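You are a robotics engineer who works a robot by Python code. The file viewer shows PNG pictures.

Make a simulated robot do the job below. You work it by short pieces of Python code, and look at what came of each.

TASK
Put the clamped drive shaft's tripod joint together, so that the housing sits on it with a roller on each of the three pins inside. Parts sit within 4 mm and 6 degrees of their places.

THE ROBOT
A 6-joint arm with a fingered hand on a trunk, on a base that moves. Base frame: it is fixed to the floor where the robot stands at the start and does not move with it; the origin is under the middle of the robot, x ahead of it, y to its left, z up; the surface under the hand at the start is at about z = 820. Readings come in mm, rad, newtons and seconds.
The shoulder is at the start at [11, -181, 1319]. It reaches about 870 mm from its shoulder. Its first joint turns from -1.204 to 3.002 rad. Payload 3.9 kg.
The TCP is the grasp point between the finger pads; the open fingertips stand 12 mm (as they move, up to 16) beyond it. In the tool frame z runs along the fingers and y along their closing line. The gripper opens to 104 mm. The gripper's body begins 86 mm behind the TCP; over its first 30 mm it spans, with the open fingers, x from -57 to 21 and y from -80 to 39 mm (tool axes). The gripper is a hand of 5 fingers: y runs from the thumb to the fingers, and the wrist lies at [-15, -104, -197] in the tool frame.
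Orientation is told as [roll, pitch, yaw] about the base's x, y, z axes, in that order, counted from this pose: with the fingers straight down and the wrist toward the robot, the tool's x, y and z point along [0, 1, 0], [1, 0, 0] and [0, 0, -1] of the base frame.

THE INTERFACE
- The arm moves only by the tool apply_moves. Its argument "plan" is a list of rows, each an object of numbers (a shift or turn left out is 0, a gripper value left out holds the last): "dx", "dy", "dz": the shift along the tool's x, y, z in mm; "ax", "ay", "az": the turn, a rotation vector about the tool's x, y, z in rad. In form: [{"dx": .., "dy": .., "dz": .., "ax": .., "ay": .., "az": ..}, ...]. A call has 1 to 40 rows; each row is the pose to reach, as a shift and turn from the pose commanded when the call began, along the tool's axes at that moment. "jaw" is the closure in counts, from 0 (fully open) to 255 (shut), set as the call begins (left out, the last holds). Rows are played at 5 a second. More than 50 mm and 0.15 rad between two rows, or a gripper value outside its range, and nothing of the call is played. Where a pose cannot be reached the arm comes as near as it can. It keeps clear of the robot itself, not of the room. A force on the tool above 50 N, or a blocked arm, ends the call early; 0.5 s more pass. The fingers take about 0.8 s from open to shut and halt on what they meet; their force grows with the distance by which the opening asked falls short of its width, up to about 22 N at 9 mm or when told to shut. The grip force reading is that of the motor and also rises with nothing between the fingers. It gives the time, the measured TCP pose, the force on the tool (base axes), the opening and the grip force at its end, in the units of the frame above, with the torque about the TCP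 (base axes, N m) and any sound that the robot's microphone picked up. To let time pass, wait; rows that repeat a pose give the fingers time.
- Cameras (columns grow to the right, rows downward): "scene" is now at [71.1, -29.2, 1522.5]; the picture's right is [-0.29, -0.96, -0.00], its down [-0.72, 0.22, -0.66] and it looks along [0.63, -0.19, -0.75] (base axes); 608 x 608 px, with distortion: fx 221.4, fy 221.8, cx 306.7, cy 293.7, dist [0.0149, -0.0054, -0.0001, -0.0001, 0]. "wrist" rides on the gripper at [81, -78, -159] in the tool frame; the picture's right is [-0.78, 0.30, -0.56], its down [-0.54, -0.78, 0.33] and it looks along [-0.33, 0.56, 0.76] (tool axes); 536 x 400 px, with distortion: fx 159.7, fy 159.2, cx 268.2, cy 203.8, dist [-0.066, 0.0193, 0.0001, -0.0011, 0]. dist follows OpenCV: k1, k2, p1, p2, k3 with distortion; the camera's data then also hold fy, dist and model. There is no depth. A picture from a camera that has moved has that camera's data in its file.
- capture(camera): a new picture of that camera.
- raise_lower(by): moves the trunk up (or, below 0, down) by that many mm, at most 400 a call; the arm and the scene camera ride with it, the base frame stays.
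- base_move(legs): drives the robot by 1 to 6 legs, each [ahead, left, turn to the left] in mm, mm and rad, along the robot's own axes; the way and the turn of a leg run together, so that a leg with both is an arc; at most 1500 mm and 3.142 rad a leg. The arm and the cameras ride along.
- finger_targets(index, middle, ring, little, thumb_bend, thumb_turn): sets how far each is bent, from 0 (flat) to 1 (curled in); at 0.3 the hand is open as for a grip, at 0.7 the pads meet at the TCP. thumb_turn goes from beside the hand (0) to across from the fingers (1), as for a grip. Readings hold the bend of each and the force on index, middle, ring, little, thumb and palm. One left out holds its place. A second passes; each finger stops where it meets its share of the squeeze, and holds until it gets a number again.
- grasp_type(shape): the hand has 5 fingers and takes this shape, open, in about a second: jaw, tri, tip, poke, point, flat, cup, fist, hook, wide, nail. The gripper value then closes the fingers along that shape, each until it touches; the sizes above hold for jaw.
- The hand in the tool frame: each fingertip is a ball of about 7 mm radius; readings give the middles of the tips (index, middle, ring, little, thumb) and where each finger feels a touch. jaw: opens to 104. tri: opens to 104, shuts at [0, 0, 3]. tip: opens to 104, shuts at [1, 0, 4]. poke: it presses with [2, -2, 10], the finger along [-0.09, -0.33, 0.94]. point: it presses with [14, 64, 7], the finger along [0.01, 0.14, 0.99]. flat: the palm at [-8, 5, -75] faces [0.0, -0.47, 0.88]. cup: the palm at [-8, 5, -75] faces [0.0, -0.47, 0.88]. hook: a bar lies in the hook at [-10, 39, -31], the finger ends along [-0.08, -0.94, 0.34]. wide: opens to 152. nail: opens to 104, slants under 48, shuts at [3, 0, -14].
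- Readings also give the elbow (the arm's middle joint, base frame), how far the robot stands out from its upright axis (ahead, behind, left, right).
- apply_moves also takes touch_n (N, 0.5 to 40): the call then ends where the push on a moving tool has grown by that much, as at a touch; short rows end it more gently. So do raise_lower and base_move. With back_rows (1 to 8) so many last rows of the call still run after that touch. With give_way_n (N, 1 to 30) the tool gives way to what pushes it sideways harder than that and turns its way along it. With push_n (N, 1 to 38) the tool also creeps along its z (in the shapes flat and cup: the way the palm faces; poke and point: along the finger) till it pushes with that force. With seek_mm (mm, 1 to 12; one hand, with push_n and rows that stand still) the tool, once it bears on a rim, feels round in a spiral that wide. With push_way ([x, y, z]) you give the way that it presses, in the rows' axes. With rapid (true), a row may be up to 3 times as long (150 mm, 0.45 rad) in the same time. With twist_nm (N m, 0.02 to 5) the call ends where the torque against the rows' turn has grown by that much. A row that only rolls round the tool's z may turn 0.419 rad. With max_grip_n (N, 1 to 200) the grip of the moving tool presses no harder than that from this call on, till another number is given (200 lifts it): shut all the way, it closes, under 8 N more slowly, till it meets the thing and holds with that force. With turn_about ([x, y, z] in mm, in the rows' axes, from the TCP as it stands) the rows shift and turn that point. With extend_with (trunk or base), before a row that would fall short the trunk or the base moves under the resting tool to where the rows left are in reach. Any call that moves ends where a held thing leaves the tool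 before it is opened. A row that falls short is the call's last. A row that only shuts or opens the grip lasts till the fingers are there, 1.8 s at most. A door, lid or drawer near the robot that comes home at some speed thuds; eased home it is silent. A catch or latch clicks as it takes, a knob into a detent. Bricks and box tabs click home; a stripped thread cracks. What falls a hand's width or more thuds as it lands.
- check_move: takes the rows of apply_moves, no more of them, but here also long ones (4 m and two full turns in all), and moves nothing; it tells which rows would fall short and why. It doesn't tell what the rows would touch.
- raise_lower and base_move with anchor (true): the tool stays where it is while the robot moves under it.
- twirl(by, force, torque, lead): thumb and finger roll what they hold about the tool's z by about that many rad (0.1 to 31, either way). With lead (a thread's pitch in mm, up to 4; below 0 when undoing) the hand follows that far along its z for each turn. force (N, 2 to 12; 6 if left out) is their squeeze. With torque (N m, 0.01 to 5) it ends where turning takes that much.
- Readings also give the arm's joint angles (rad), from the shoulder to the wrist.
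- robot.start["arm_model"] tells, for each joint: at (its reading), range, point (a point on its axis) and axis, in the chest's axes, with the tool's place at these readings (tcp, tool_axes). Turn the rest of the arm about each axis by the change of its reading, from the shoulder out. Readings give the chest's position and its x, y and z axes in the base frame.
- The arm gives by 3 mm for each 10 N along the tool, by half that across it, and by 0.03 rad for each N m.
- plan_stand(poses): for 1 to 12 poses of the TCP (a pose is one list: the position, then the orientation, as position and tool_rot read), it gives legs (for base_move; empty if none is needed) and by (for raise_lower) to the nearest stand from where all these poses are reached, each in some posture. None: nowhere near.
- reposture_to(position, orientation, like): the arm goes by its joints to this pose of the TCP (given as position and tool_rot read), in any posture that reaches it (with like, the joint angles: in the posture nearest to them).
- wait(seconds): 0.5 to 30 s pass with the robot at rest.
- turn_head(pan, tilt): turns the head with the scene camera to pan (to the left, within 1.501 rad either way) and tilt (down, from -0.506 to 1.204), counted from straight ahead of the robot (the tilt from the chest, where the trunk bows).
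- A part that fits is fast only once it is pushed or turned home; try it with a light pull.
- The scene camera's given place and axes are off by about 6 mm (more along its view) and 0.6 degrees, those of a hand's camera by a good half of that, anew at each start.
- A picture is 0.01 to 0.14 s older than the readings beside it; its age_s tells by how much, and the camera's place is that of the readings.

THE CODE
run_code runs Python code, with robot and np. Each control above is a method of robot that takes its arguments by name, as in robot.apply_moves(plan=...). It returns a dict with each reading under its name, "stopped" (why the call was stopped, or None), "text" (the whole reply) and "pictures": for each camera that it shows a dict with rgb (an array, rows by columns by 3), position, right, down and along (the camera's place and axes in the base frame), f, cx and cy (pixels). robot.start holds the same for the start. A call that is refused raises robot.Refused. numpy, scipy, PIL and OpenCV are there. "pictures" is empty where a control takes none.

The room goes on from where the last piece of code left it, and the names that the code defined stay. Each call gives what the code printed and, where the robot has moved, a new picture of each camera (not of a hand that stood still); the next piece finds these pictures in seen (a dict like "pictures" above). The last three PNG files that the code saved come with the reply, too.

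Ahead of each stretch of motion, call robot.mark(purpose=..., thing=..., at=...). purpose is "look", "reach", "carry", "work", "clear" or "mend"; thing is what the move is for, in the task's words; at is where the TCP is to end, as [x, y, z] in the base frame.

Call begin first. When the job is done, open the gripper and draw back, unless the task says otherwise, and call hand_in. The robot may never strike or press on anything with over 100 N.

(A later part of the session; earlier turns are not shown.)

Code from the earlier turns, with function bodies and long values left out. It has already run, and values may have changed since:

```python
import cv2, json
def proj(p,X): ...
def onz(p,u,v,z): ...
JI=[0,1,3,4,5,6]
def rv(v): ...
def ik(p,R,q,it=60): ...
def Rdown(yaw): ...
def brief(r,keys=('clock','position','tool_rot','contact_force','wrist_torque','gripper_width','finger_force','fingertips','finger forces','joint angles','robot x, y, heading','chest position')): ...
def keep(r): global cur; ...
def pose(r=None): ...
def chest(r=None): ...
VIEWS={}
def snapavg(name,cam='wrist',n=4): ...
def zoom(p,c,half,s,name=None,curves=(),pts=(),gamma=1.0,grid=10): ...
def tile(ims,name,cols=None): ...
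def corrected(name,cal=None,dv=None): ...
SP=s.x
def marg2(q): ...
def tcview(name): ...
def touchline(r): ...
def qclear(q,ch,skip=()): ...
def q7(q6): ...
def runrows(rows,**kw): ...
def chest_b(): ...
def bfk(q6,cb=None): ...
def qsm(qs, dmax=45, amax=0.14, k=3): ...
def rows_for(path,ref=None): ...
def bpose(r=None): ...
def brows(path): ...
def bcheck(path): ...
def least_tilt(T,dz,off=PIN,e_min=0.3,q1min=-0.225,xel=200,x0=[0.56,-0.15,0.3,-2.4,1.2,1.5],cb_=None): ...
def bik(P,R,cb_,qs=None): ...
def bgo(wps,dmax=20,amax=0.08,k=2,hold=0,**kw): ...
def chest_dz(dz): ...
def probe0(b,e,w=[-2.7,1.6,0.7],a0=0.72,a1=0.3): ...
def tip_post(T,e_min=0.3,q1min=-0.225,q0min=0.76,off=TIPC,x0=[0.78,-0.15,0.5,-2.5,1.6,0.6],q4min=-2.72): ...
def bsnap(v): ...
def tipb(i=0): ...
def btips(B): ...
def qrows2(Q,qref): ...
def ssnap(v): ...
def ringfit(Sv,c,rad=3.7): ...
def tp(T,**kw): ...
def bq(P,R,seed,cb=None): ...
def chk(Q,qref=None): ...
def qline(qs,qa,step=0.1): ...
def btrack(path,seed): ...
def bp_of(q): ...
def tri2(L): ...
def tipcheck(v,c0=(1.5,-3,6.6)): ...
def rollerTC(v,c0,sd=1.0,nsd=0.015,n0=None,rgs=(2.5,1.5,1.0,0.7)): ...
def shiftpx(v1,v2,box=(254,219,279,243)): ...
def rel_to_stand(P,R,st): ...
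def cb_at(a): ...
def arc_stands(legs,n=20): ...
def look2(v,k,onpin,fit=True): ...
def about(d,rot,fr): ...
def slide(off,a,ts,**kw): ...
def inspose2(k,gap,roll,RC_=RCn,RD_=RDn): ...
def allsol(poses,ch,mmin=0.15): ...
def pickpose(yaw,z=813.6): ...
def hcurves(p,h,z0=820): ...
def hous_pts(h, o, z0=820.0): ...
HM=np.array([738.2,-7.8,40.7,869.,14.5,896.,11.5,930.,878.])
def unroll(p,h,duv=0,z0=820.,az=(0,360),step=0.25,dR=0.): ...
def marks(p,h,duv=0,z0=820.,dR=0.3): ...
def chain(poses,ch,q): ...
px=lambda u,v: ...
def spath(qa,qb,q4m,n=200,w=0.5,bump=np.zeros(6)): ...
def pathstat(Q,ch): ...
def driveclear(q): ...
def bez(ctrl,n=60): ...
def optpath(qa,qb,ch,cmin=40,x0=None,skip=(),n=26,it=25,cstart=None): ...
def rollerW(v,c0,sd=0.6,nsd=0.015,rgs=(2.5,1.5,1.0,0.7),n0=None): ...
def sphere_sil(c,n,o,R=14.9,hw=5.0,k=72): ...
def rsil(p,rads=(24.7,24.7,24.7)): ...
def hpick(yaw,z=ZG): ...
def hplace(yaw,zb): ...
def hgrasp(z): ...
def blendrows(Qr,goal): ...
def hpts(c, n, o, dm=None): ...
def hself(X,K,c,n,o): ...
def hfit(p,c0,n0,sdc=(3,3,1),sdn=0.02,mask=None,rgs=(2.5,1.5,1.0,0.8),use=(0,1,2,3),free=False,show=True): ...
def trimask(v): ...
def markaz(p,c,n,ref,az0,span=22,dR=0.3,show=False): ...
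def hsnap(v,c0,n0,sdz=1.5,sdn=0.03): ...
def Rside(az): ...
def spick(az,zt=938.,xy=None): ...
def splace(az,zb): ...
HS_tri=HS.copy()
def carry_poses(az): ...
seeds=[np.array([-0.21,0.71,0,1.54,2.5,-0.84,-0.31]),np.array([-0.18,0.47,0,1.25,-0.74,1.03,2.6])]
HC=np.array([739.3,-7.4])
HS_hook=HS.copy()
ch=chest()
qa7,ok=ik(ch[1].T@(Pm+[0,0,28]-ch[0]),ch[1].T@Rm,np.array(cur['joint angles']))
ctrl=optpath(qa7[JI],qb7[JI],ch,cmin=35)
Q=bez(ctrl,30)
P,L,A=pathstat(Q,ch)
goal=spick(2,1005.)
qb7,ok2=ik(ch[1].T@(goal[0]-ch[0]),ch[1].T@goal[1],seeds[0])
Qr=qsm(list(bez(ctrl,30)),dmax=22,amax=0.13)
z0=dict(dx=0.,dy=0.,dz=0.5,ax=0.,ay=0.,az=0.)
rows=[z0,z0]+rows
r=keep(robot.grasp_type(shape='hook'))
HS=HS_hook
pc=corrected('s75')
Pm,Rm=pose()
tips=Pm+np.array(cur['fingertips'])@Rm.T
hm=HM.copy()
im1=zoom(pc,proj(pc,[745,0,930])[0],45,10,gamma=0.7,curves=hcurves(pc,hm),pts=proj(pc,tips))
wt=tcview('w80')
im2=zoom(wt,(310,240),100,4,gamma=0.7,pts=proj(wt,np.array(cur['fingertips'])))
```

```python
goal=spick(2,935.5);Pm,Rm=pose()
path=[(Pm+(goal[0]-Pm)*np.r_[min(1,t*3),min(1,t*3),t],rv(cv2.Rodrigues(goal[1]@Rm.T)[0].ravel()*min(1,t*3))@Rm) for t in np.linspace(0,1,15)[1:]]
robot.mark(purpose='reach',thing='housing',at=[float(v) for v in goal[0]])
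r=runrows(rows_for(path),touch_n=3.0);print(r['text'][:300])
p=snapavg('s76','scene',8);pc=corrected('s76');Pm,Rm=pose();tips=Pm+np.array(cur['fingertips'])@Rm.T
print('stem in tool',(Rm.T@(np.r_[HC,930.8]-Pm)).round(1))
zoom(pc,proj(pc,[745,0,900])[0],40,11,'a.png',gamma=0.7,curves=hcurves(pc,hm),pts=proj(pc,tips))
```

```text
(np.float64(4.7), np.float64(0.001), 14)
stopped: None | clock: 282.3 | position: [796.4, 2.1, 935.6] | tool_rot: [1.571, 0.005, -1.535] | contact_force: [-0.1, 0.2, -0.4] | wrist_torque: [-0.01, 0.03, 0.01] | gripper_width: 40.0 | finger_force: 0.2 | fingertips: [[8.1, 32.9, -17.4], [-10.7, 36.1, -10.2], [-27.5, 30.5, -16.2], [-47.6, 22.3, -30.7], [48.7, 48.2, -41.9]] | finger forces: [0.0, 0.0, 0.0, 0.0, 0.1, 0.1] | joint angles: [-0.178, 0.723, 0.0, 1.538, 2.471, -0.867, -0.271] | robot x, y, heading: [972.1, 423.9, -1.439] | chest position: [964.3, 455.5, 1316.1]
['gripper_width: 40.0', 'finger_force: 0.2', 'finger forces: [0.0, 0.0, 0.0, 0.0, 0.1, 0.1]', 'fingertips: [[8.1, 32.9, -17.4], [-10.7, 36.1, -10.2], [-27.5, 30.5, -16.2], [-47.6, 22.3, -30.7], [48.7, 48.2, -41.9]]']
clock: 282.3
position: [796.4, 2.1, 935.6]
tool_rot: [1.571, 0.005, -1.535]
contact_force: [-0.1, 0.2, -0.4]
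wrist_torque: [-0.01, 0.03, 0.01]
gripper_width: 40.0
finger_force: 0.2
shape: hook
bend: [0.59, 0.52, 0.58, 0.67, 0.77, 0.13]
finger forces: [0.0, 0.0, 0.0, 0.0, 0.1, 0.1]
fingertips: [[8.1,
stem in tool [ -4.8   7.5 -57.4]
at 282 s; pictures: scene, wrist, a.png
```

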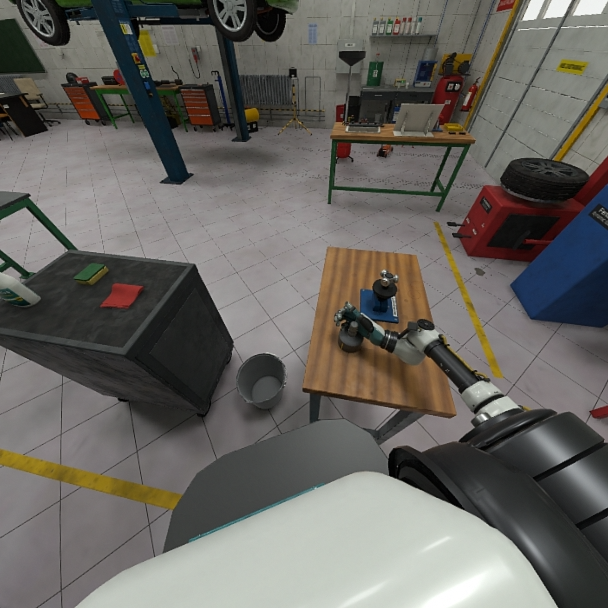

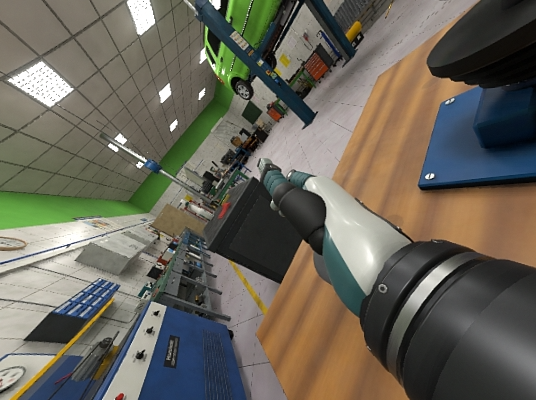

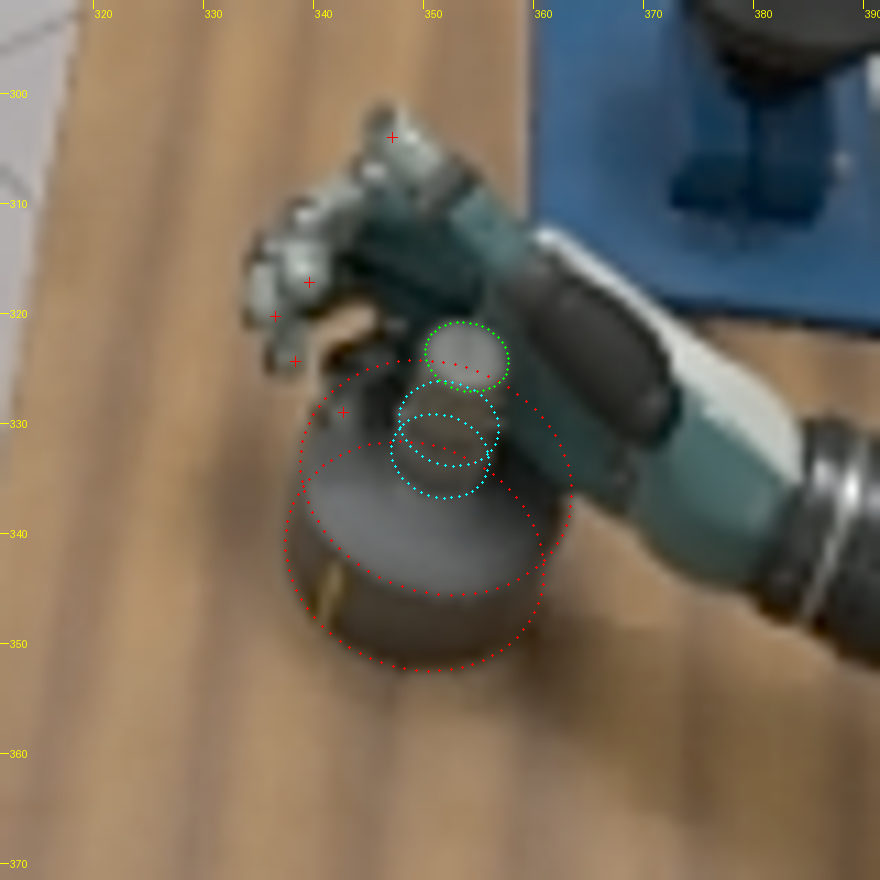

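```python
z0=dict(dx=0.,dy=0.,dz=0.,ax=0.,ay=0.,az=0.)
r=keep(robot.apply_moves(plan=[z0]*5,jaw=255,max_grip_n=7));print(r['text'])
def look(name,c=None,half=40,s=11,out='a.png',hm_=None):
    snapavg(name,'scene',8);pc=corrected(name);Pm,Rm=pose();tips=Pm+np.array(cur['fingertips'])@Rm.T
    zoom(pc,proj(pc,[745,0,900] if c is None else c)[0],half,s,out,gamma=0.7,curves=hcurves(pc,hm if hm_ is None else hm_),pts=proj(pc,tips));return pc
pc=look('s77')
```

```text
clock: 284.3
position: [797.8, 4.3, 935.5]
tool_rot: [1.571, 0.005, -1.535]
contact_force: [3.4, 0.5, -0.1]
mean force: [1.9, -0.05, 0.14]
wrist_torque: [0.01, -0.02, -0.02]
gripper_width: 11.5
finger_force: 6.8
shape: hook
bend: [0.93, 0.9, 0.86, 0.79, 0.8, 0.13]
finger forces: [0.1, 1.9, 1.2, 0.0, 0.0, 0.0]
fingertips: [[8.0, 2.6, -50.4], [-10.5, 3.3, -44.1], [-27.0, 3.2, -44.0], [-45.8, 7.0, -41.1], [41.9, 52.1, -43.2]]
touch: [-, [-9.4, 3.6, -50.1], [-27.9, 4.5, -49.9], -, -]
joint angles: [-0.18, 0.723, 0.0, 1.538, 2.473, -0.867, -0.272]
elbow: [575.1, 379.6, 1064.2]
joints allow a turn about the tool's z of: [2.094, -1.222]
trunk travel left (down, up): [-419.0, 39.0]
robot x, y, heading: [972.1, 423.9, -1.439]
stands out: [456.0, 309.0, 284.0, 489.0]
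chest position: [965.6, 456.1, 1316.0]
chest axes: [[0.1346, -0.9909, -0.0046], [0.9909, 0.1346, 0.003], [-0.0024, -0.0049, 1.0]]
head pan, tilt: [-0.298, 0.845]
stops so far: 1
at 284 s; pictures: scene, wrist, a.png
```

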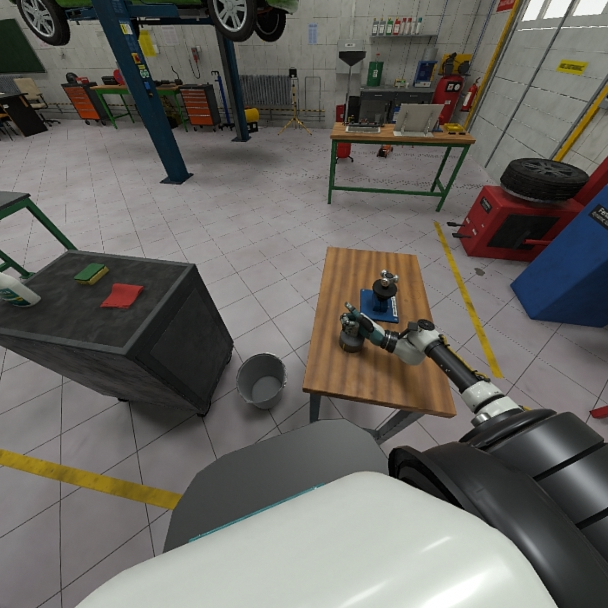

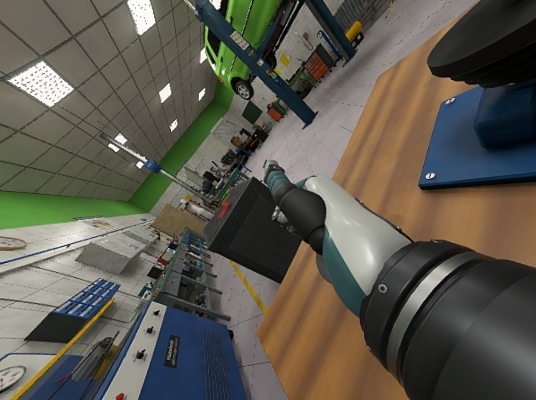

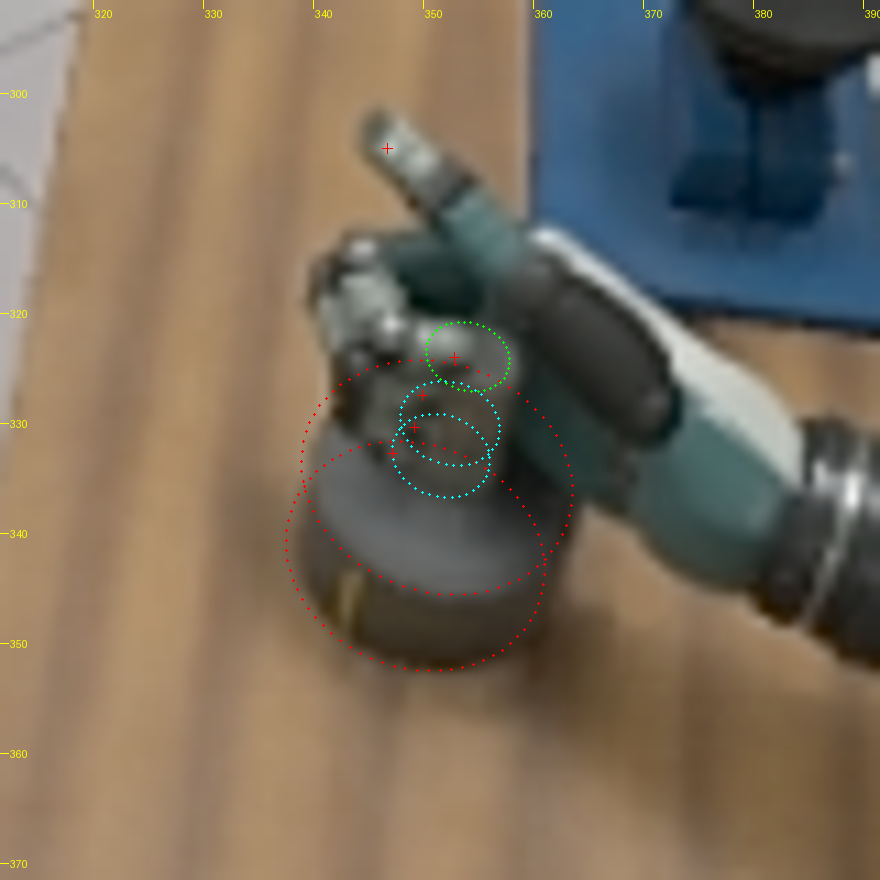

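```python
Pm,Rm=pose()
def totool(pc,uv,x=8.,P=None):
    P_,R_=P or pose();X=onz(pc,uv[0],uv[1],P_[2]+x);return (R_.T@(X-P_)).round(1)
for uv in [(355,319),(346,315),(344,314),(342.5,317),(343,320),(346.8,321),(352,322.6)]: print(uv,totool(pc,uv))
pc6=corrected('s76')
for uv in [(353,317),(345,308),(339.5,311),(336.5,314),(338.5,316.5)]: print(uv,totool(pc6,uv,P=VIEWS['s76']['tcp']))
for v in ('s75','s76','s77'):
    c,n,im=hfit(corrected(v),np.r_[HC-(4*(v=='s77'),0),820],[0,0,1.],sdc=(3,3,0.3),sdn=0.01,use=(0,2),rgs=(1.5,1.0,0.8));print(v,markaz(corrected(v),c,n,np.array([1.,0,0]),31))
ims=[zoom(corrected(v),(350,322),22,18,gamma=0.55) for v in ('s76','s77')];tile(ims,'a.png');im.save('b.png')
print(Rm.T@(c+n*110-Pm))
```

```text
(355, 319) [  8.1  18.8 -63.2]
(346, 315) [  8.2  39.2 -40.7]
(344, 314) [  8.2  44.3 -35.8]
(342.5, 317) [  8.2  34.2 -27.6]
(343, 320) [  8.1  23.  -25.6]
(346.8, 321) [  8.1  17.  -35.9]
(352, 322.6) [  8.1   8.  -49.6]
(353, 317) [  8.1  25.1 -58.5]
(345, 308) [  8.3  64.3 -45.3]
(339.5, 311) [  8.3  56.4 -24.2]
(336.5, 314) [  8.2  47.1 -11.4]
(338.5, 316.5) [  8.2  36.5 -14.7]
housing [739.62  -7.63 819.99] [ 0.002 -0.001  1.   ] [ 40.9   47.85  11.15 110.8 ] 51 sd [0.36 0.43 0.3 ] [0.01 0.01]
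s75 [np.float64(30.2), np.float64(30.55)]
housing [739.72  -7.87 819.99] [ 0.003 -0.001  1.   ] [ 40.9   47.85  11.15 110.8 ] 53 sd [0.38 0.41 0.3 ] [0.01 0.01]
s76 [np.float64(30.43), np.float64(30.73)]
housing [736.1   -6.61 820.  ] [ 0.003 -0.002  1.   ] [ 40.9   47.85  11.15 110.8 ] 54 sd [0.35 0.41 0.3 ] [0.01 0.01]
s77 [np.float64(32.9), np.float64(33.22)]
[ -5.445   8.933 -61.73 ]
at 284 s; pictures: a.png, b.png
```

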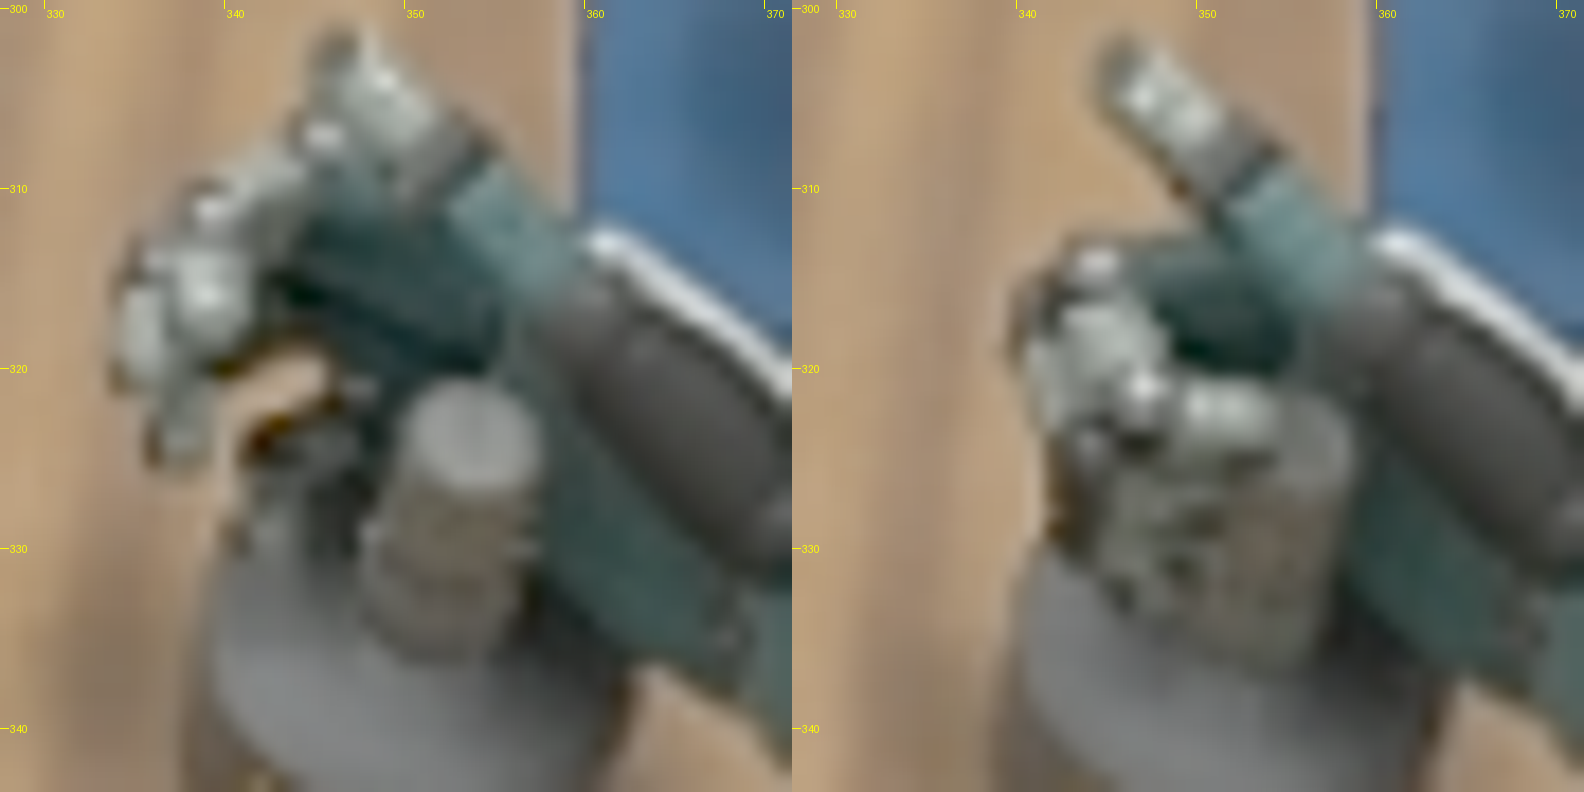

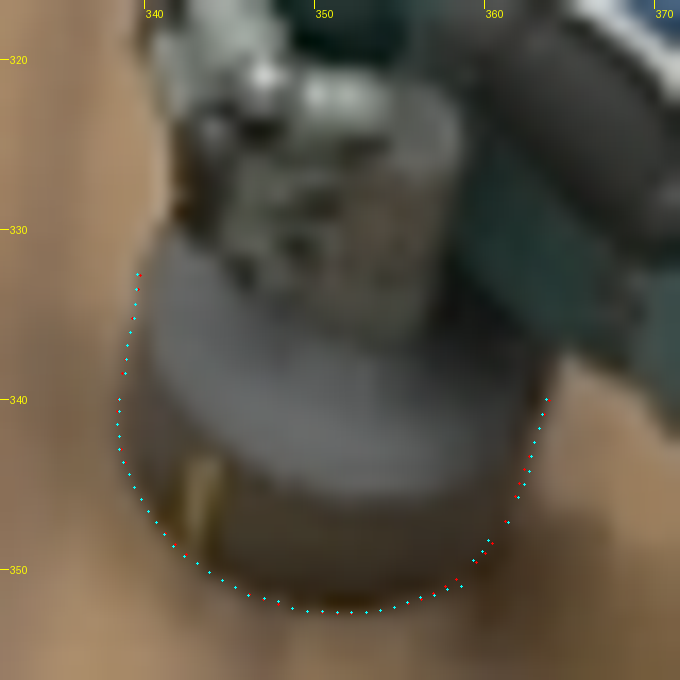

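```python
HC=np.array([736.1,-6.5]);hm[:2]=HC;HOUS=np.r_[HC,820]
Pm,Rm=pose();st=Rm.T@(np.r_[HC,930.8]-Pm);print(st)
d=np.array([0,st[1]-19,st[2]+53+1.0]);print(d)
robot.mark(purpose='mend',thing='housing',at=[float(v) for v in Pm+Rm@d])
rows=[z0,z0]+[dict(dx=0.,dy=float(d[1]*t),dz=float(d[2]*t)) for t in (0.25,0.55,0.85,1,1)]
r=keep(robot.apply_moves(plan=rows,jaw=10,touch_n=6.));brief(r);print(touchline(r))
Pm,Rm=pose();print('stem in tool',(Rm.T@(np.r_[HC,930.8]-Pm)).round(1))
if r['stopped'] is None and np.linalg.norm(r['contact_force'])<1.5:
    r=keep(robot.apply_moves(plan=[z0]*5,jaw=255,max_grip_n=7));print(r['text'])
pc=look('s78')
```

```text
[ -4.644   8.608 -62.048]
[  0.    -10.392  -8.048]
stopped: None | clock: 286.4 | position: [788.3, 11.7, 934.9] | tool_rot: [1.571, 0.005, -1.535] | contact_force: [0.7, 0.9, -0.4] | wrist_torque: [0.0, 0.0, 0.03] | gripper_width: 38.4 | finger_force: 0.1 | fingertips: [[7.8, 31.4, -16.5], [-10.2, 34.2, -11.2], [-27.9, 29.0, -16.7], [-46.4, 20.5, -31.5], [50.1, 47.9, -41.2]] | finger forces: [0.0, 0.0, 0.1, 0.1, 0.0, 0.0] | joint angles: [-0.211, 0.756, 0.0, 1.539, 2.529, -0.873, -0.309] | robot x, y, heading: [972.1, 423.9, -1.439] | chest position: [965.4, 455.9, 1315.0]
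['gripper_width: 38.4', 'finger_force: 0.1', 'finger forces: [0.0, 0.0, 0.1, 0.1, 0.0, 0.0]', 'fingertips: [[7.8, 31.4, -16.5], [-10.2, 34.2, -11.2], [-27.9, 29.0, -16.7], [-46.4, 20.5, -31.5], [50.1, 47.9, -41.2]]']
stem in tool [ -4.   16.3 -52.8]
clock: 288.2
position: [788.6, 13.2, 934.5]
tool_rot: [1.574, 0.001, -1.531]
contact_force: [4.2, -0.4, 0.3]
mean force: [2.14, -0.46, 0.07]
wrist_torque: [-0.12, -0.09, 0.03]
gripper_width: 15.5
finger_force: 7.4
shape: hook
bend: [0.92, 0.86, 0.84, 0.74, 0.78, 0.13]
finger forces: [0.1, 1.8, 1.3, 5.4, 0.0, 0.0]
fingertips: [[7.0, 3.7, -49.1], [-11.0, 5.4, -38.4], [-27.4, 5.8, -40.0], [-45.5, 12.7, -35.4], [45.3, 50.6, -41.6]]
touch: [-, [-10.1, 8.1, -43.8], [-27.1, 7.5, -44.2], [-46.8, 15.2, -40.1], -]
joint angles: [-0.208, 0.752, 0.0, 1.534, 2.532, -0.88, -0.314]
elbow: [566.1, 384.1, 1075.6]
joints allow a turn about the tool's z of: [2.094, -1.222]
trunk travel left (down, up): [-419.0, 39.0]
robot x, y, heading: [972.1, 423.9, -1.439]
stands out: [445.0, 309.0, 284.0, 497.0]
chest position: [965.0, 456.2, 1316.6]
chest axes: [[0.1348, -0.9909, -0.0047], [0.9909, 0.1347, 0.0029], [-0.0022, -0.005, 1.0]]
head pan, tilt: [-0.298, 0.845]
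stops so far: 1
at 288 s; pictures: scene, wrist, a.png
```

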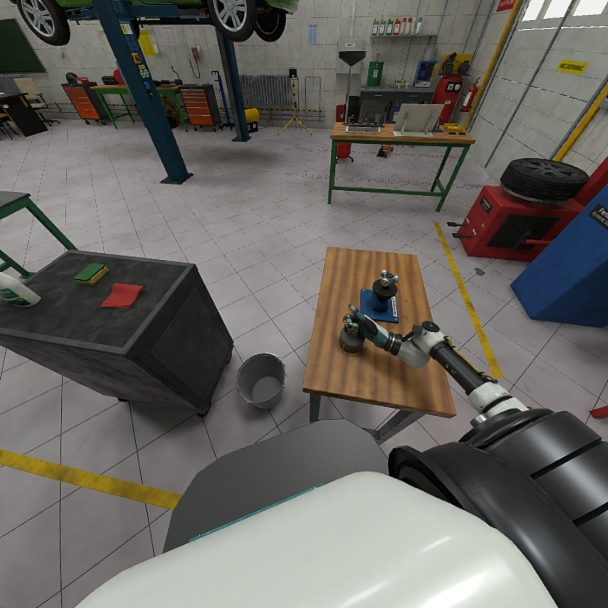

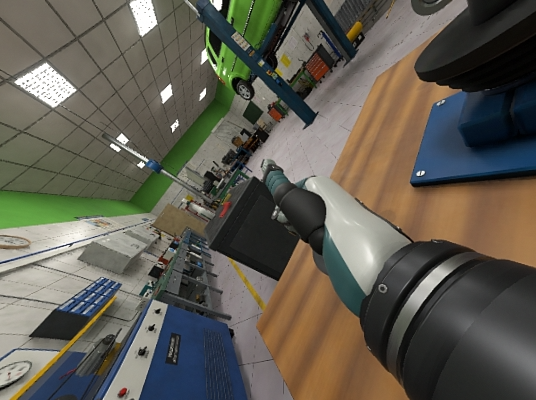

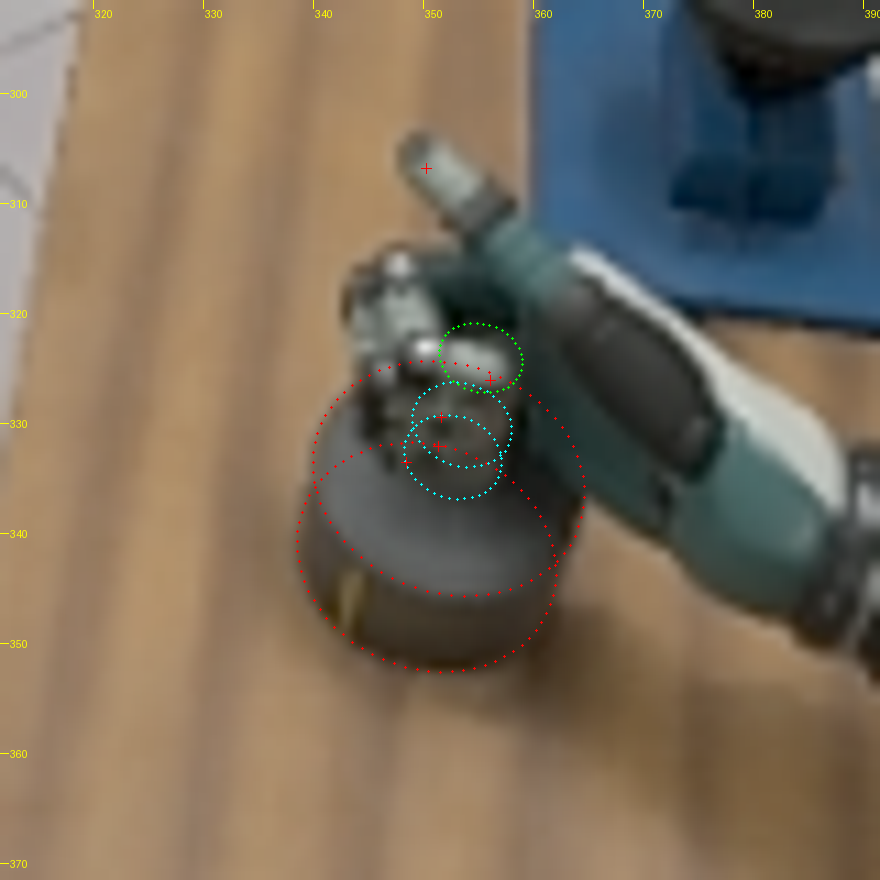

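```python
robot.mark(purpose='reach',thing='housing',at=[float(v) for v in pose()[0]])
r=keep(robot.apply_moves(plan=[z0]*10,jaw=255,max_grip_n=200));print(r['text'])
pc=look('s79')
def hscene(v,c0,n0=(0,0,1.),sdz=0.3,sdn=0.01,use=(0,2),az0=33,mask=None,out='b.png',sdxy=3):
    pc=corrected(v);c,n,im=hfit(pc,c0,n0,sdc=(sdxy,sdxy,sdz),sdn=sdn,use=use,rgs=(1.5,1.0,0.8),mask=mask);mk=markaz(pc,c,n,np.array([1.,0,0]),az0);im.save(out)
    P_,R_=VIEWS[v]['tcp'];print('mark',np.round(mk,1),'| rim in tool',(R_.T@(c-P_)).round(1),'axis in tool',(R_.T@n).round(3));return c,n,np.mean(mk)
c,n,mk=hscene('s79',np.r_[HC,820])
```

```text
clock: 290.7
position: [789.0, 12.8, 934.5]
tool_rot: [1.574, 0.0, -1.529]
contact_force: [3.2, -2.4, -0.1]
mean force: [3.74, -0.86, 0.08]
wrist_torque: [-0.14, -0.06, 0.12]
gripper_width: 9.6
finger_force: 22.0
shape: hook
bend: [1.0, 0.94, 0.9, 0.76, 0.8, 0.13]
finger forces: [0.1, 4.9, 5.1, 4.4, 0.0, 0.0]
fingertips: [[7.7, 2.4, -58.9], [-10.4, -2.4, -47.8], [-27.0, -1.7, -46.7], [-45.8, 11.4, -38.0], [39.5, 52.9, -43.4]]
touch: [-, [-9.6, 1.9, -51.7], [-29.8, 23.5, -57.8], [-50.4, 22.9, -63.6], -]
joint angles: [-0.206, 0.75, 0.0, 1.531, 2.531, -0.885, -0.314]
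elbow: [569.0, 381.8, 1074.0]
joints allow a turn about the tool's z of: [2.094, -1.222]
trunk travel left (down, up): [-419.0, 39.0]
robot x, y, heading: [972.1, 423.9, -1.439]
stands out: [447.0, 309.0, 284.0, 496.0]
chest position: [965.2, 455.8, 1316.6]
chest axes: [[0.1348, -0.9909, -0.005], [0.9909, 0.1347, 0.0028], [-0.0021, -0.0053, 1.0]]
head pan, tilt: [-0.298, 0.845]
stops so far: 1
housing [734.82  -5.21 819.99] [ 0.002 -0.001  1.   ] [ 40.9   47.85  11.15 110.8 ] 50 sd [0.35 0.42 0.3 ] [0.01 0.01]
mark [35.4 35.7] | rim in tool [-114.3   15.7  -55.2] axis in tool [1.    0.001 0.005]
at 291 s; pictures: scene, wrist, a.png, b.png
```

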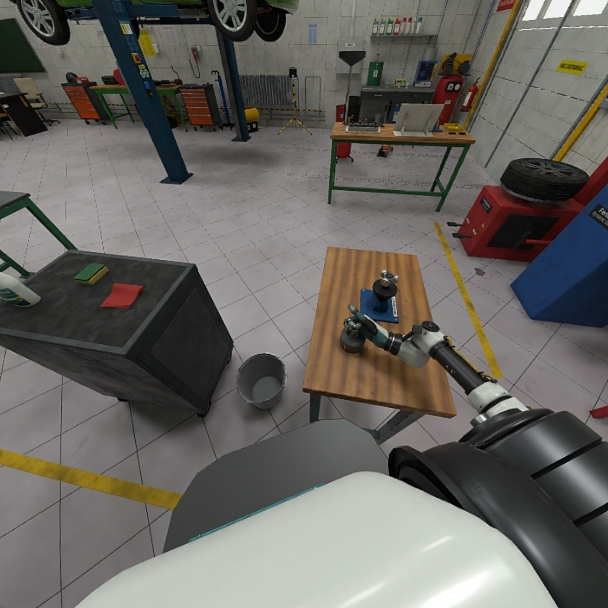

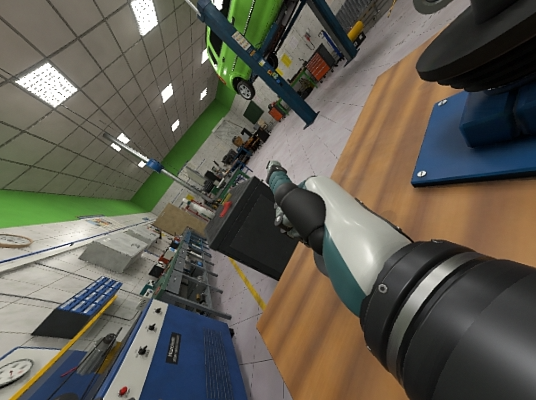

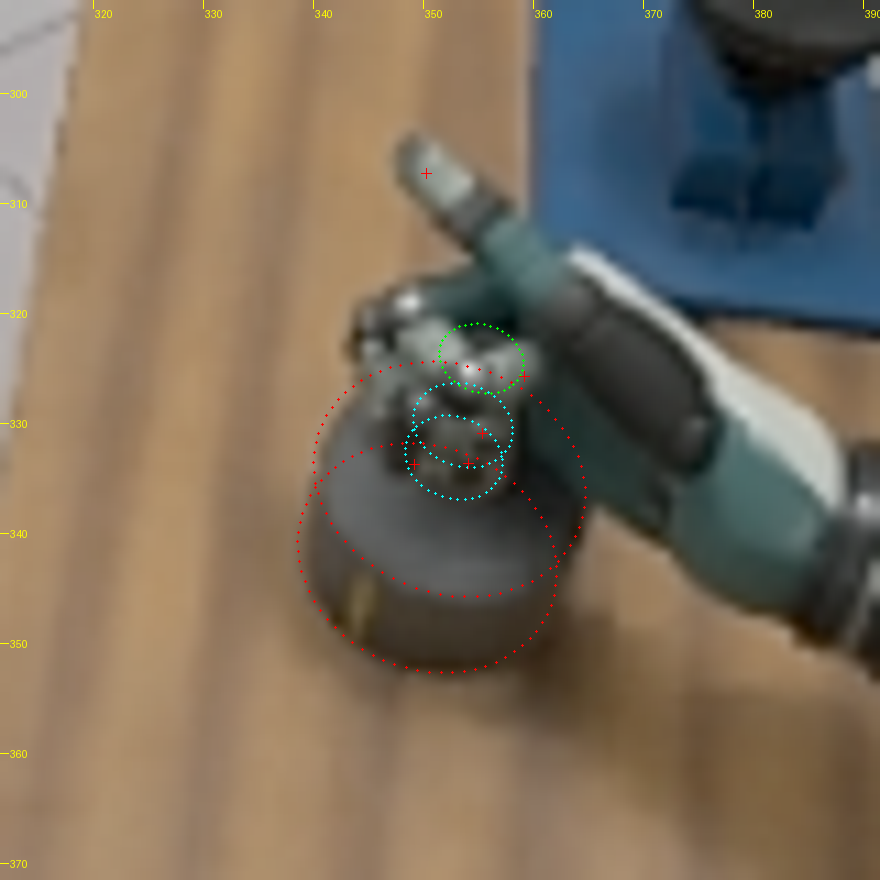

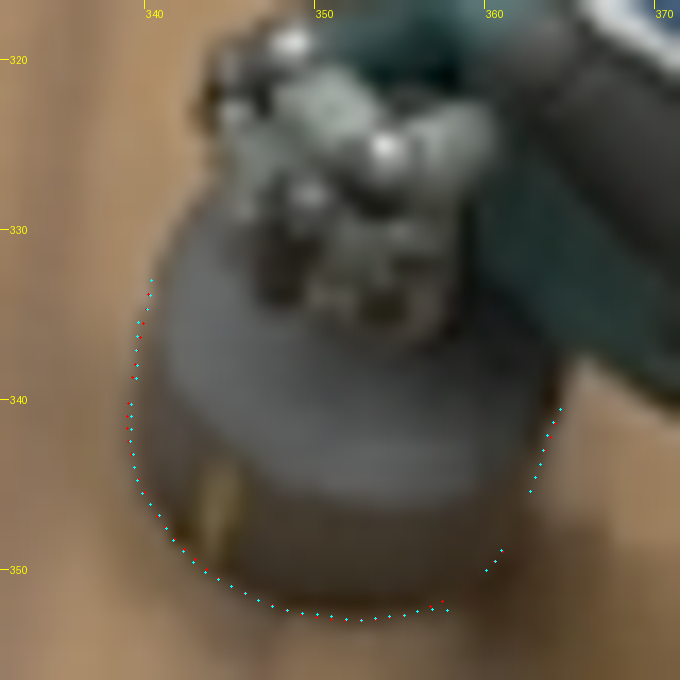

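```python
r=keep(robot.finger_targets(middle=1.0,ring=1.0,little=1.0));print(r['text'])
r=keep(robot.wait(seconds=1.0));print(touchline(r),r['bend'])
pc=look('s80')
```

```text
clock: 292.1
position: [788.2, 12.0, 936.0]
tool_rot: [1.569, 0.0, -1.53]
contact_force: [2.1, -0.4, 0.3]
mean force: [2.5, -0.43, 0.12]
wrist_torque: [-0.13, 0.12, 0.04]
gripper_width: 47.7
finger_force: 17.7
shape: fingers
bend: [1.0, 1.0, 0.93, 0.78, 0.8, 0.13]
finger forces: [0.0, 19.9, 9.0, 6.7, 0.0, 0.0]
fingertips: [[8.5, 2.3, -60.5], [-11.5, -7.8, -58.4], [-25.9, -6.2, -52.2], [-44.9, 5.6, -37.0], [39.5, 52.9, -43.4]]
touch: [-, [-10.1, 20.4, -58.4], [-26.7, -1.8, -52.8], [-52.6, 24.1, -63.4], -]
joint angles: [-0.208, 0.754, 0.0, 1.534, 2.529, -0.88, -0.312]
elbow: [567.2, 383.8, 1073.9]
trunk travel left (down, up): [-419.0, 39.0]
robot x, y, heading: [972.1, 423.9, -1.439]
stands out: [447.0, 309.0, 284.0, 498.0]
chest position: [964.9, 456.0, 1316.6]
chest axes: [[0.1348, -0.9909, -0.0048], [0.9909, 0.1348, 0.003], [-0.0023, -0.0052, 1.0]]
head pan, tilt: [-0.298, 0.845]
stops so far: 1
['mean force: [1.75, -0.19, 0.58]', 'gripper_width: 47.7', 'finger_force: 19.4', 'finger forces: [0.0, 21.5, 8.6, 8.1, 0.0, 0.0]', 'fingertips: [[8.5, 2.3, -60.5], [-12.0, -7.9, -58.6], [-25.0, -5.2, -50.2], [-44.3, 5.3, -38.0], [39.5, 52.9, -43.4]]', 'touch: [-, [-11.0, 19.4, -57.0], [-25.6, -0.4, -53.0], [-54.3, 25.3, -61.3], -]'] [1.0, 1.0, 0.92, 0.78, 0.8, 0.13]
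at 293 s; pictures: scene, wrist, a.png
```

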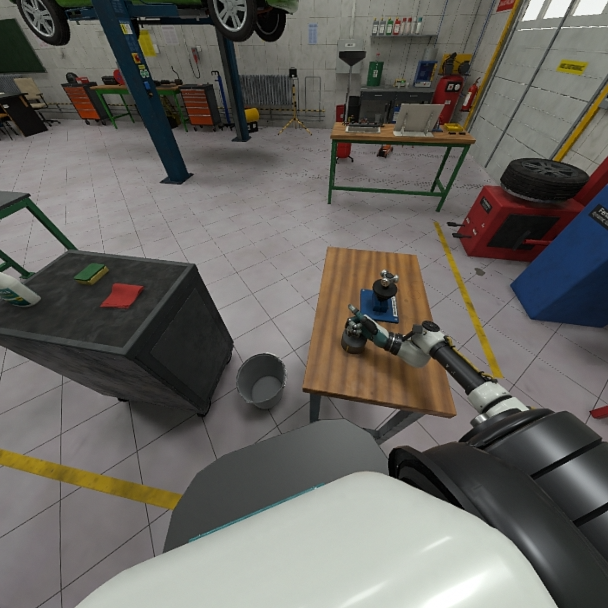

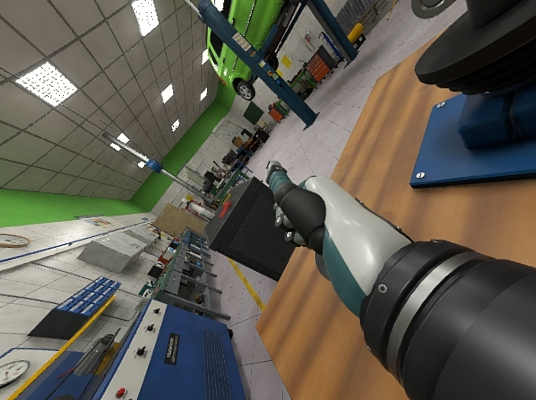

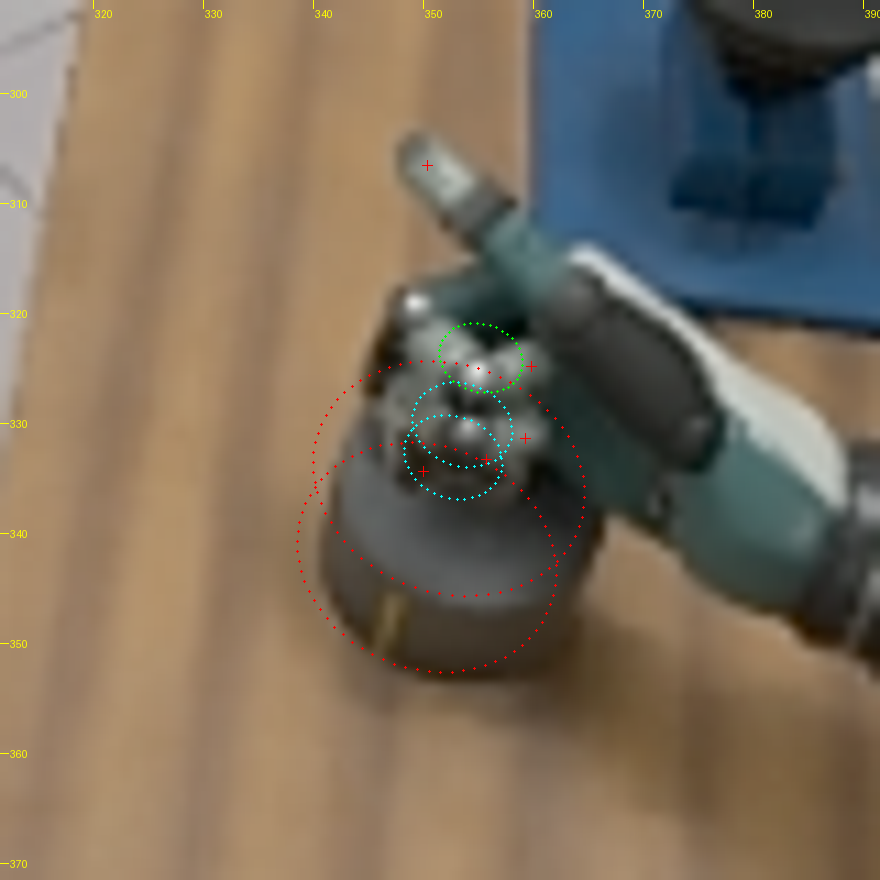

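```python
c,n,mk=hscene('s80',np.r_[731,0,820],az0=43)
r=keep(robot.finger_targets(ring=1.0));print(touchline(r),r['bend'],r['wrist_torque'])
r=keep(robot.finger_targets(little=1.0));print(touchline(r),r['bend'],r['wrist_torque'])
HC=c[:2];hm[:2]=HC
pc=look('s81');c,n,mk=hscene('s81',c,az0=mk)
```

```text
housing [730.53  -1.7  819.99] [ 0.002 -0.002  1.   ] [ 40.9   47.85  11.15 110.8 ] 47 sd [0.34 0.44 0.3 ] [0.01 0.01]
mark [41.6 41.8] | rim in tool [-116.4   10.2  -58.5] axis in tool [1.    0.01  0.002]
['mean force: [2.25, -0.82, 1.53]', 'gripper_width: 47.7', 'finger_force: 15.9', 'finger forces: [0.0, 15.4, 9.7, 7.0, 0.0, 0.1]', 'fingertips: [[8.5, 2.3, -60.5], [-10.9, -8.2, -57.7], [-25.2, -7.3, -55.1], [-44.8, 5.7, -36.9], [39.5, 52.9, -43.4]]', 'touch: [-, [-10.8, -3.2, -57.3], [-29.6, 20.8, -56.9], [-54.3, 24.7, -59.8], -]'] [1.0, 1.0, 0.95, 0.78, 0.8, 0.13] [-0.24, 0.1, 0.06]
['mean force: [0.99, -0.37, 2.97]', 'gripper_width: 47.7', 'finger_force: 22.3', 'finger forces: [0.0, 11.0, 10.3, 23.1, 0.0, 0.1]', 'fingertips: [[8.5, 2.3, -60.5], [-8.7, -6.9, -56.0], [-24.4, -8.3, -56.2], [-43.9, 2.9, -36.1], [39.5, 52.9, -43.4]]', 'touch: [-, [-8.2, -3.1, -57.5], [-25.1, -3.8, -57.2], [-57.5, 26.4, -55.2], -]'] [1.0, 0.99, 0.95, 0.78, 0.8, 0.13] [-0.95, 0.24, -0.01]
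housing [727.25  -0.83 819.99] [ 0.004 -0.002  1.   ] [ 40.9   47.85  11.15 110.8 ] 48 sd [0.35 0.44 0.3 ] [0.01 0.01]
mark [45.6 45.7] | rim in tool [-116.8    7.   -59.6] axis in tool [1.    0.028 0.001]
at 296 s; pictures: scene, wrist, a.png, b.png
```

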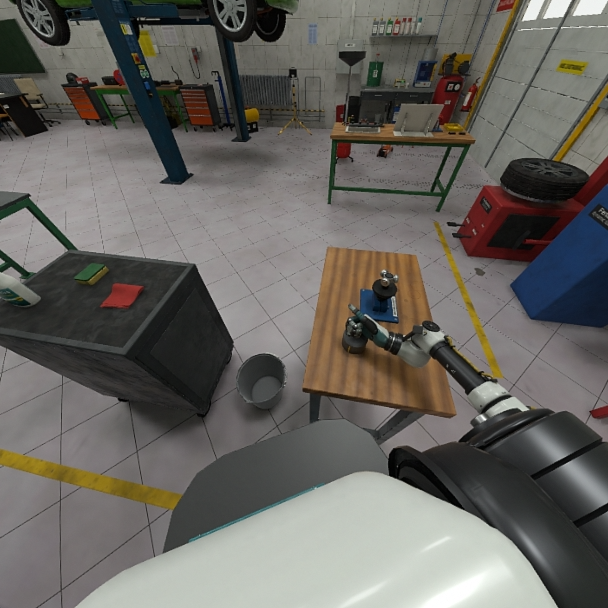

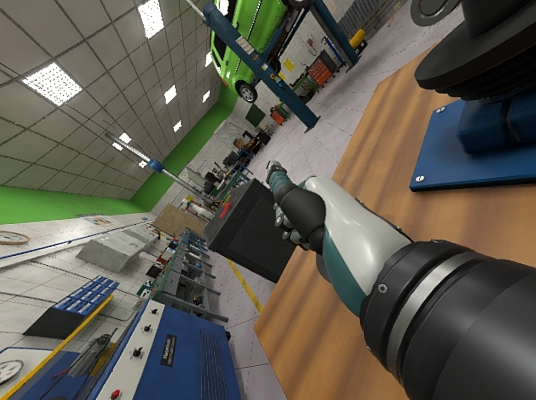

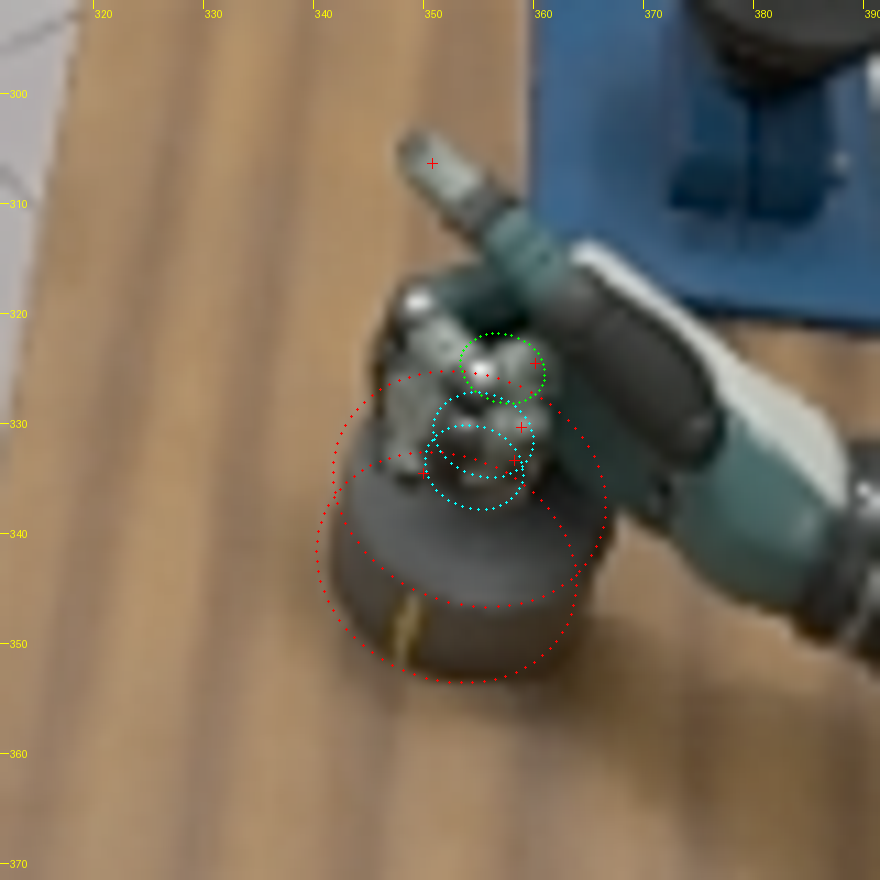

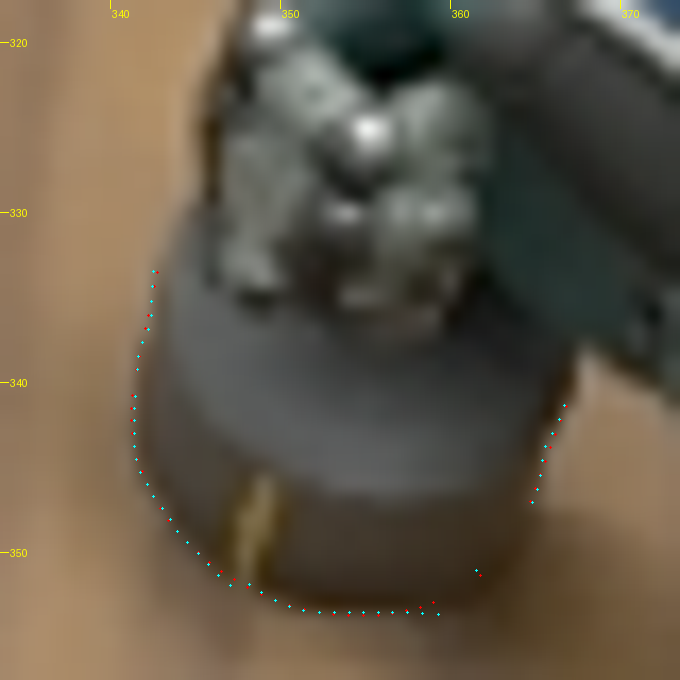

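```python
robot.mark(purpose='mend',thing='housing',at=[float(v) for v in pose()[0]])
r=keep(robot.grasp_type(shape='hook'));brief(r);print(touchline(r))
pc=look('s82');c,n,mk=hscene('s82',c,az0=mk)
HC=c[:2].copy();hm[:2]=HC;HOUS=np.r_[HC,820];print(HC)
ch=chest()
def bgrasp(yaw,z,xy,x0=-5.5,y0=0.,phi=0.):
    R=Rdown(yaw)@rv([0,np.radians(phi),0]);return np.r_[xy,z]-R@np.array([x0,y0,0]),R
for yaw in range(-120,1,10):
    P=[bgrasp(yaw,860,HC),bgrasp(yaw,950,HC),bgrasp(yaw-2,1050,(HC+SP[:2])/2),bgrasp(yaw-4,1050,SP[:2]),bgrasp(yaw-4,984,SP[:2])]
    out=[]
    for q,m in allsol([P[0]],ch,0.02)[0]:
        Q,mm=chain(P,ch,q)
        if Q is not None: out.append((marg2(np.array(Q)).round(2),Q[0].round(2)))
    print(yaw,out)
```

```text
stopped: None | clock: 297.0 | position: [787.0, 12.0, 936.1] | tool_rot: [1.573, 0.002, -1.533] | contact_force: [0.4, -0.1, -0.4] | wrist_torque: [-0.01, -0.01, -0.03] | gripper_width: 38.9 | finger_force: 0.1 | fingertips: [[7.4, 31.0, -17.1], [-10.1, 31.5, -11.3], [-28.2, 28.1, -15.6], [-46.7, 22.2, -30.0], [48.6, 48.9, -42.1]] | finger forces: [0.0, 0.0, 0.1, 0.0, 0.1, 0.1] | joint angles: [-0.208, 0.754, 0.0, 1.532, 2.532, -0.88, -0.312] | robot x, y, heading: [972.1, 423.9, -1.439] | chest position: [965.5, 456.1, 1315.9]
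['gripper_width: 38.9', 'finger_force: 0.1', 'finger forces: [0.0, 0.0, 0.1, 0.0, 0.1, 0.1]', 'fingertips: [[7.4, 31.0, -17.1], [-10.1, 31.5, -11.3], [-28.2, 28.1, -15.6], [-46.7, 22.2, -30.0], [48.6, 48.9, -42.1]]']
housing [727.28  -1.02 819.98] [ 0.002 -0.001  1.   ] [ 40.9   47.85  11.15 110.8 ] 50 sd [0.35 0.44 0.3 ] [0.01 0.01]
mark [45.8 45.9] | rim in tool [-116.    11.   -60.4] axis in tool [ 1.    -0.001  0.004]
[727.284  -1.022]
-120 []
-110 [(array([0.04, 0.2 , 0.22, 0.41, 0.57]), array([-0.12,  0.09,  0.  ,  1.97, -0.23, -1.28,  0.52]))]
-100 [(array([0.08, 0.25, 0.32, 0.47, 0.63]), array([-0.15,  0.16,  0.  ,  2.  , -0.07, -1.24,  0.39])), (array([0.05, 0.22, 0.45, 0.15, 0.14]), array([-0.15,  0.68,  0.  ,  1.95, -2.81,  1.16, -2.55]))]
-90 [(array([0.13, 0.33, 0.45, 0.54, 0.69]), array([-0.17,  0.25,  0.  ,  2.03,  0.1 , -1.21,  0.26]))]
-80 [(array([0.21, 0.36, 0.49, 0.59, 0.72]), array([-0.19,  0.34,  0.  ,  2.04,  0.27, -1.18,  0.12]))]
-70 [(array([0.29, 0.36, 0.52, 0.61, 0.73]), array([-0.19,  0.43,  0.  ,  2.04,  0.44, -1.16, -0.02]))]
-60 [(array([0.38, 0.38, 0.56, 0.59, 0.71]), array([-0.18,  0.51,  0.  ,  2.02,  0.62, -1.14, -0.18]))]
-50 [(array([0.51, 0.28, 0.41, 0.61, 0.68]), array([-0.13,  0.79,  0.  ,  1.64, -1.98,  0.94,  2.49])), (array([0.47, 0.41, 0.62, 0.53, 0.64]), array([-0.16,  0.57,  0.  ,  1.99,  0.79, -1.15, -0.36]))]
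-40 [(array([0.76, 0.54, 0.64, 0.51, 0.56]), array([-0.09,  0.77,  0.  ,  1.57, -1.88,  1.03,  2.24])), (array([0.56, 0.46, 0.67, 0.44, 0.55]), array([-0.12,  0.61,  0.  ,  1.95,  0.95, -1.2 , -0.55]))]
-30 [(array([0.81, 0.77, 0.54, 0.4 , 0.42]), array([-0.03,  0.75,  0.  ,  1.5 , -1.82,  1.14,  2.02])), (array([0.64, 0.51, 0.55, 0.33, 0.44]), array([-0.07,  0.64,  0.  ,  1.9 ,  1.07, -1.27, -0.74]))]
-20 [(array([0.73, 0.67, 0.39, 0.29, 0.27]), array([ 0.03,  0.72,  0.  ,  1.42, -1.8 ,  1.27,  1.84])), (array([0.63, 0.58, 0.41, 0.21, 0.32]), array([-0.01,  0.63,  0.  ,  1.84,  1.16, -1.37, -0.92]))]
-10 [(array([0.6 , 0.52, 0.25, 0.2 , 0.07]), array([ 0.1 ,  0.69,  0.  ,  1.35, -1.81,  1.41,  1.66])), (array([0.51, 0.49, 0.25, 0.1 , 0.21]), array([ 0.06,  0.62,  0.  ,  1.77,  1.21, -1.5 , -1.1 ]))]
0 [(array([0.37, 0.34, 0.1 , 0.  , 0.14]), array([ 0.13,  0.58,  0.  ,  1.7 ,  1.23, -1.63, -1.26]))]
at 297 s; pictures: scene, wrist, a.png, b.png
```

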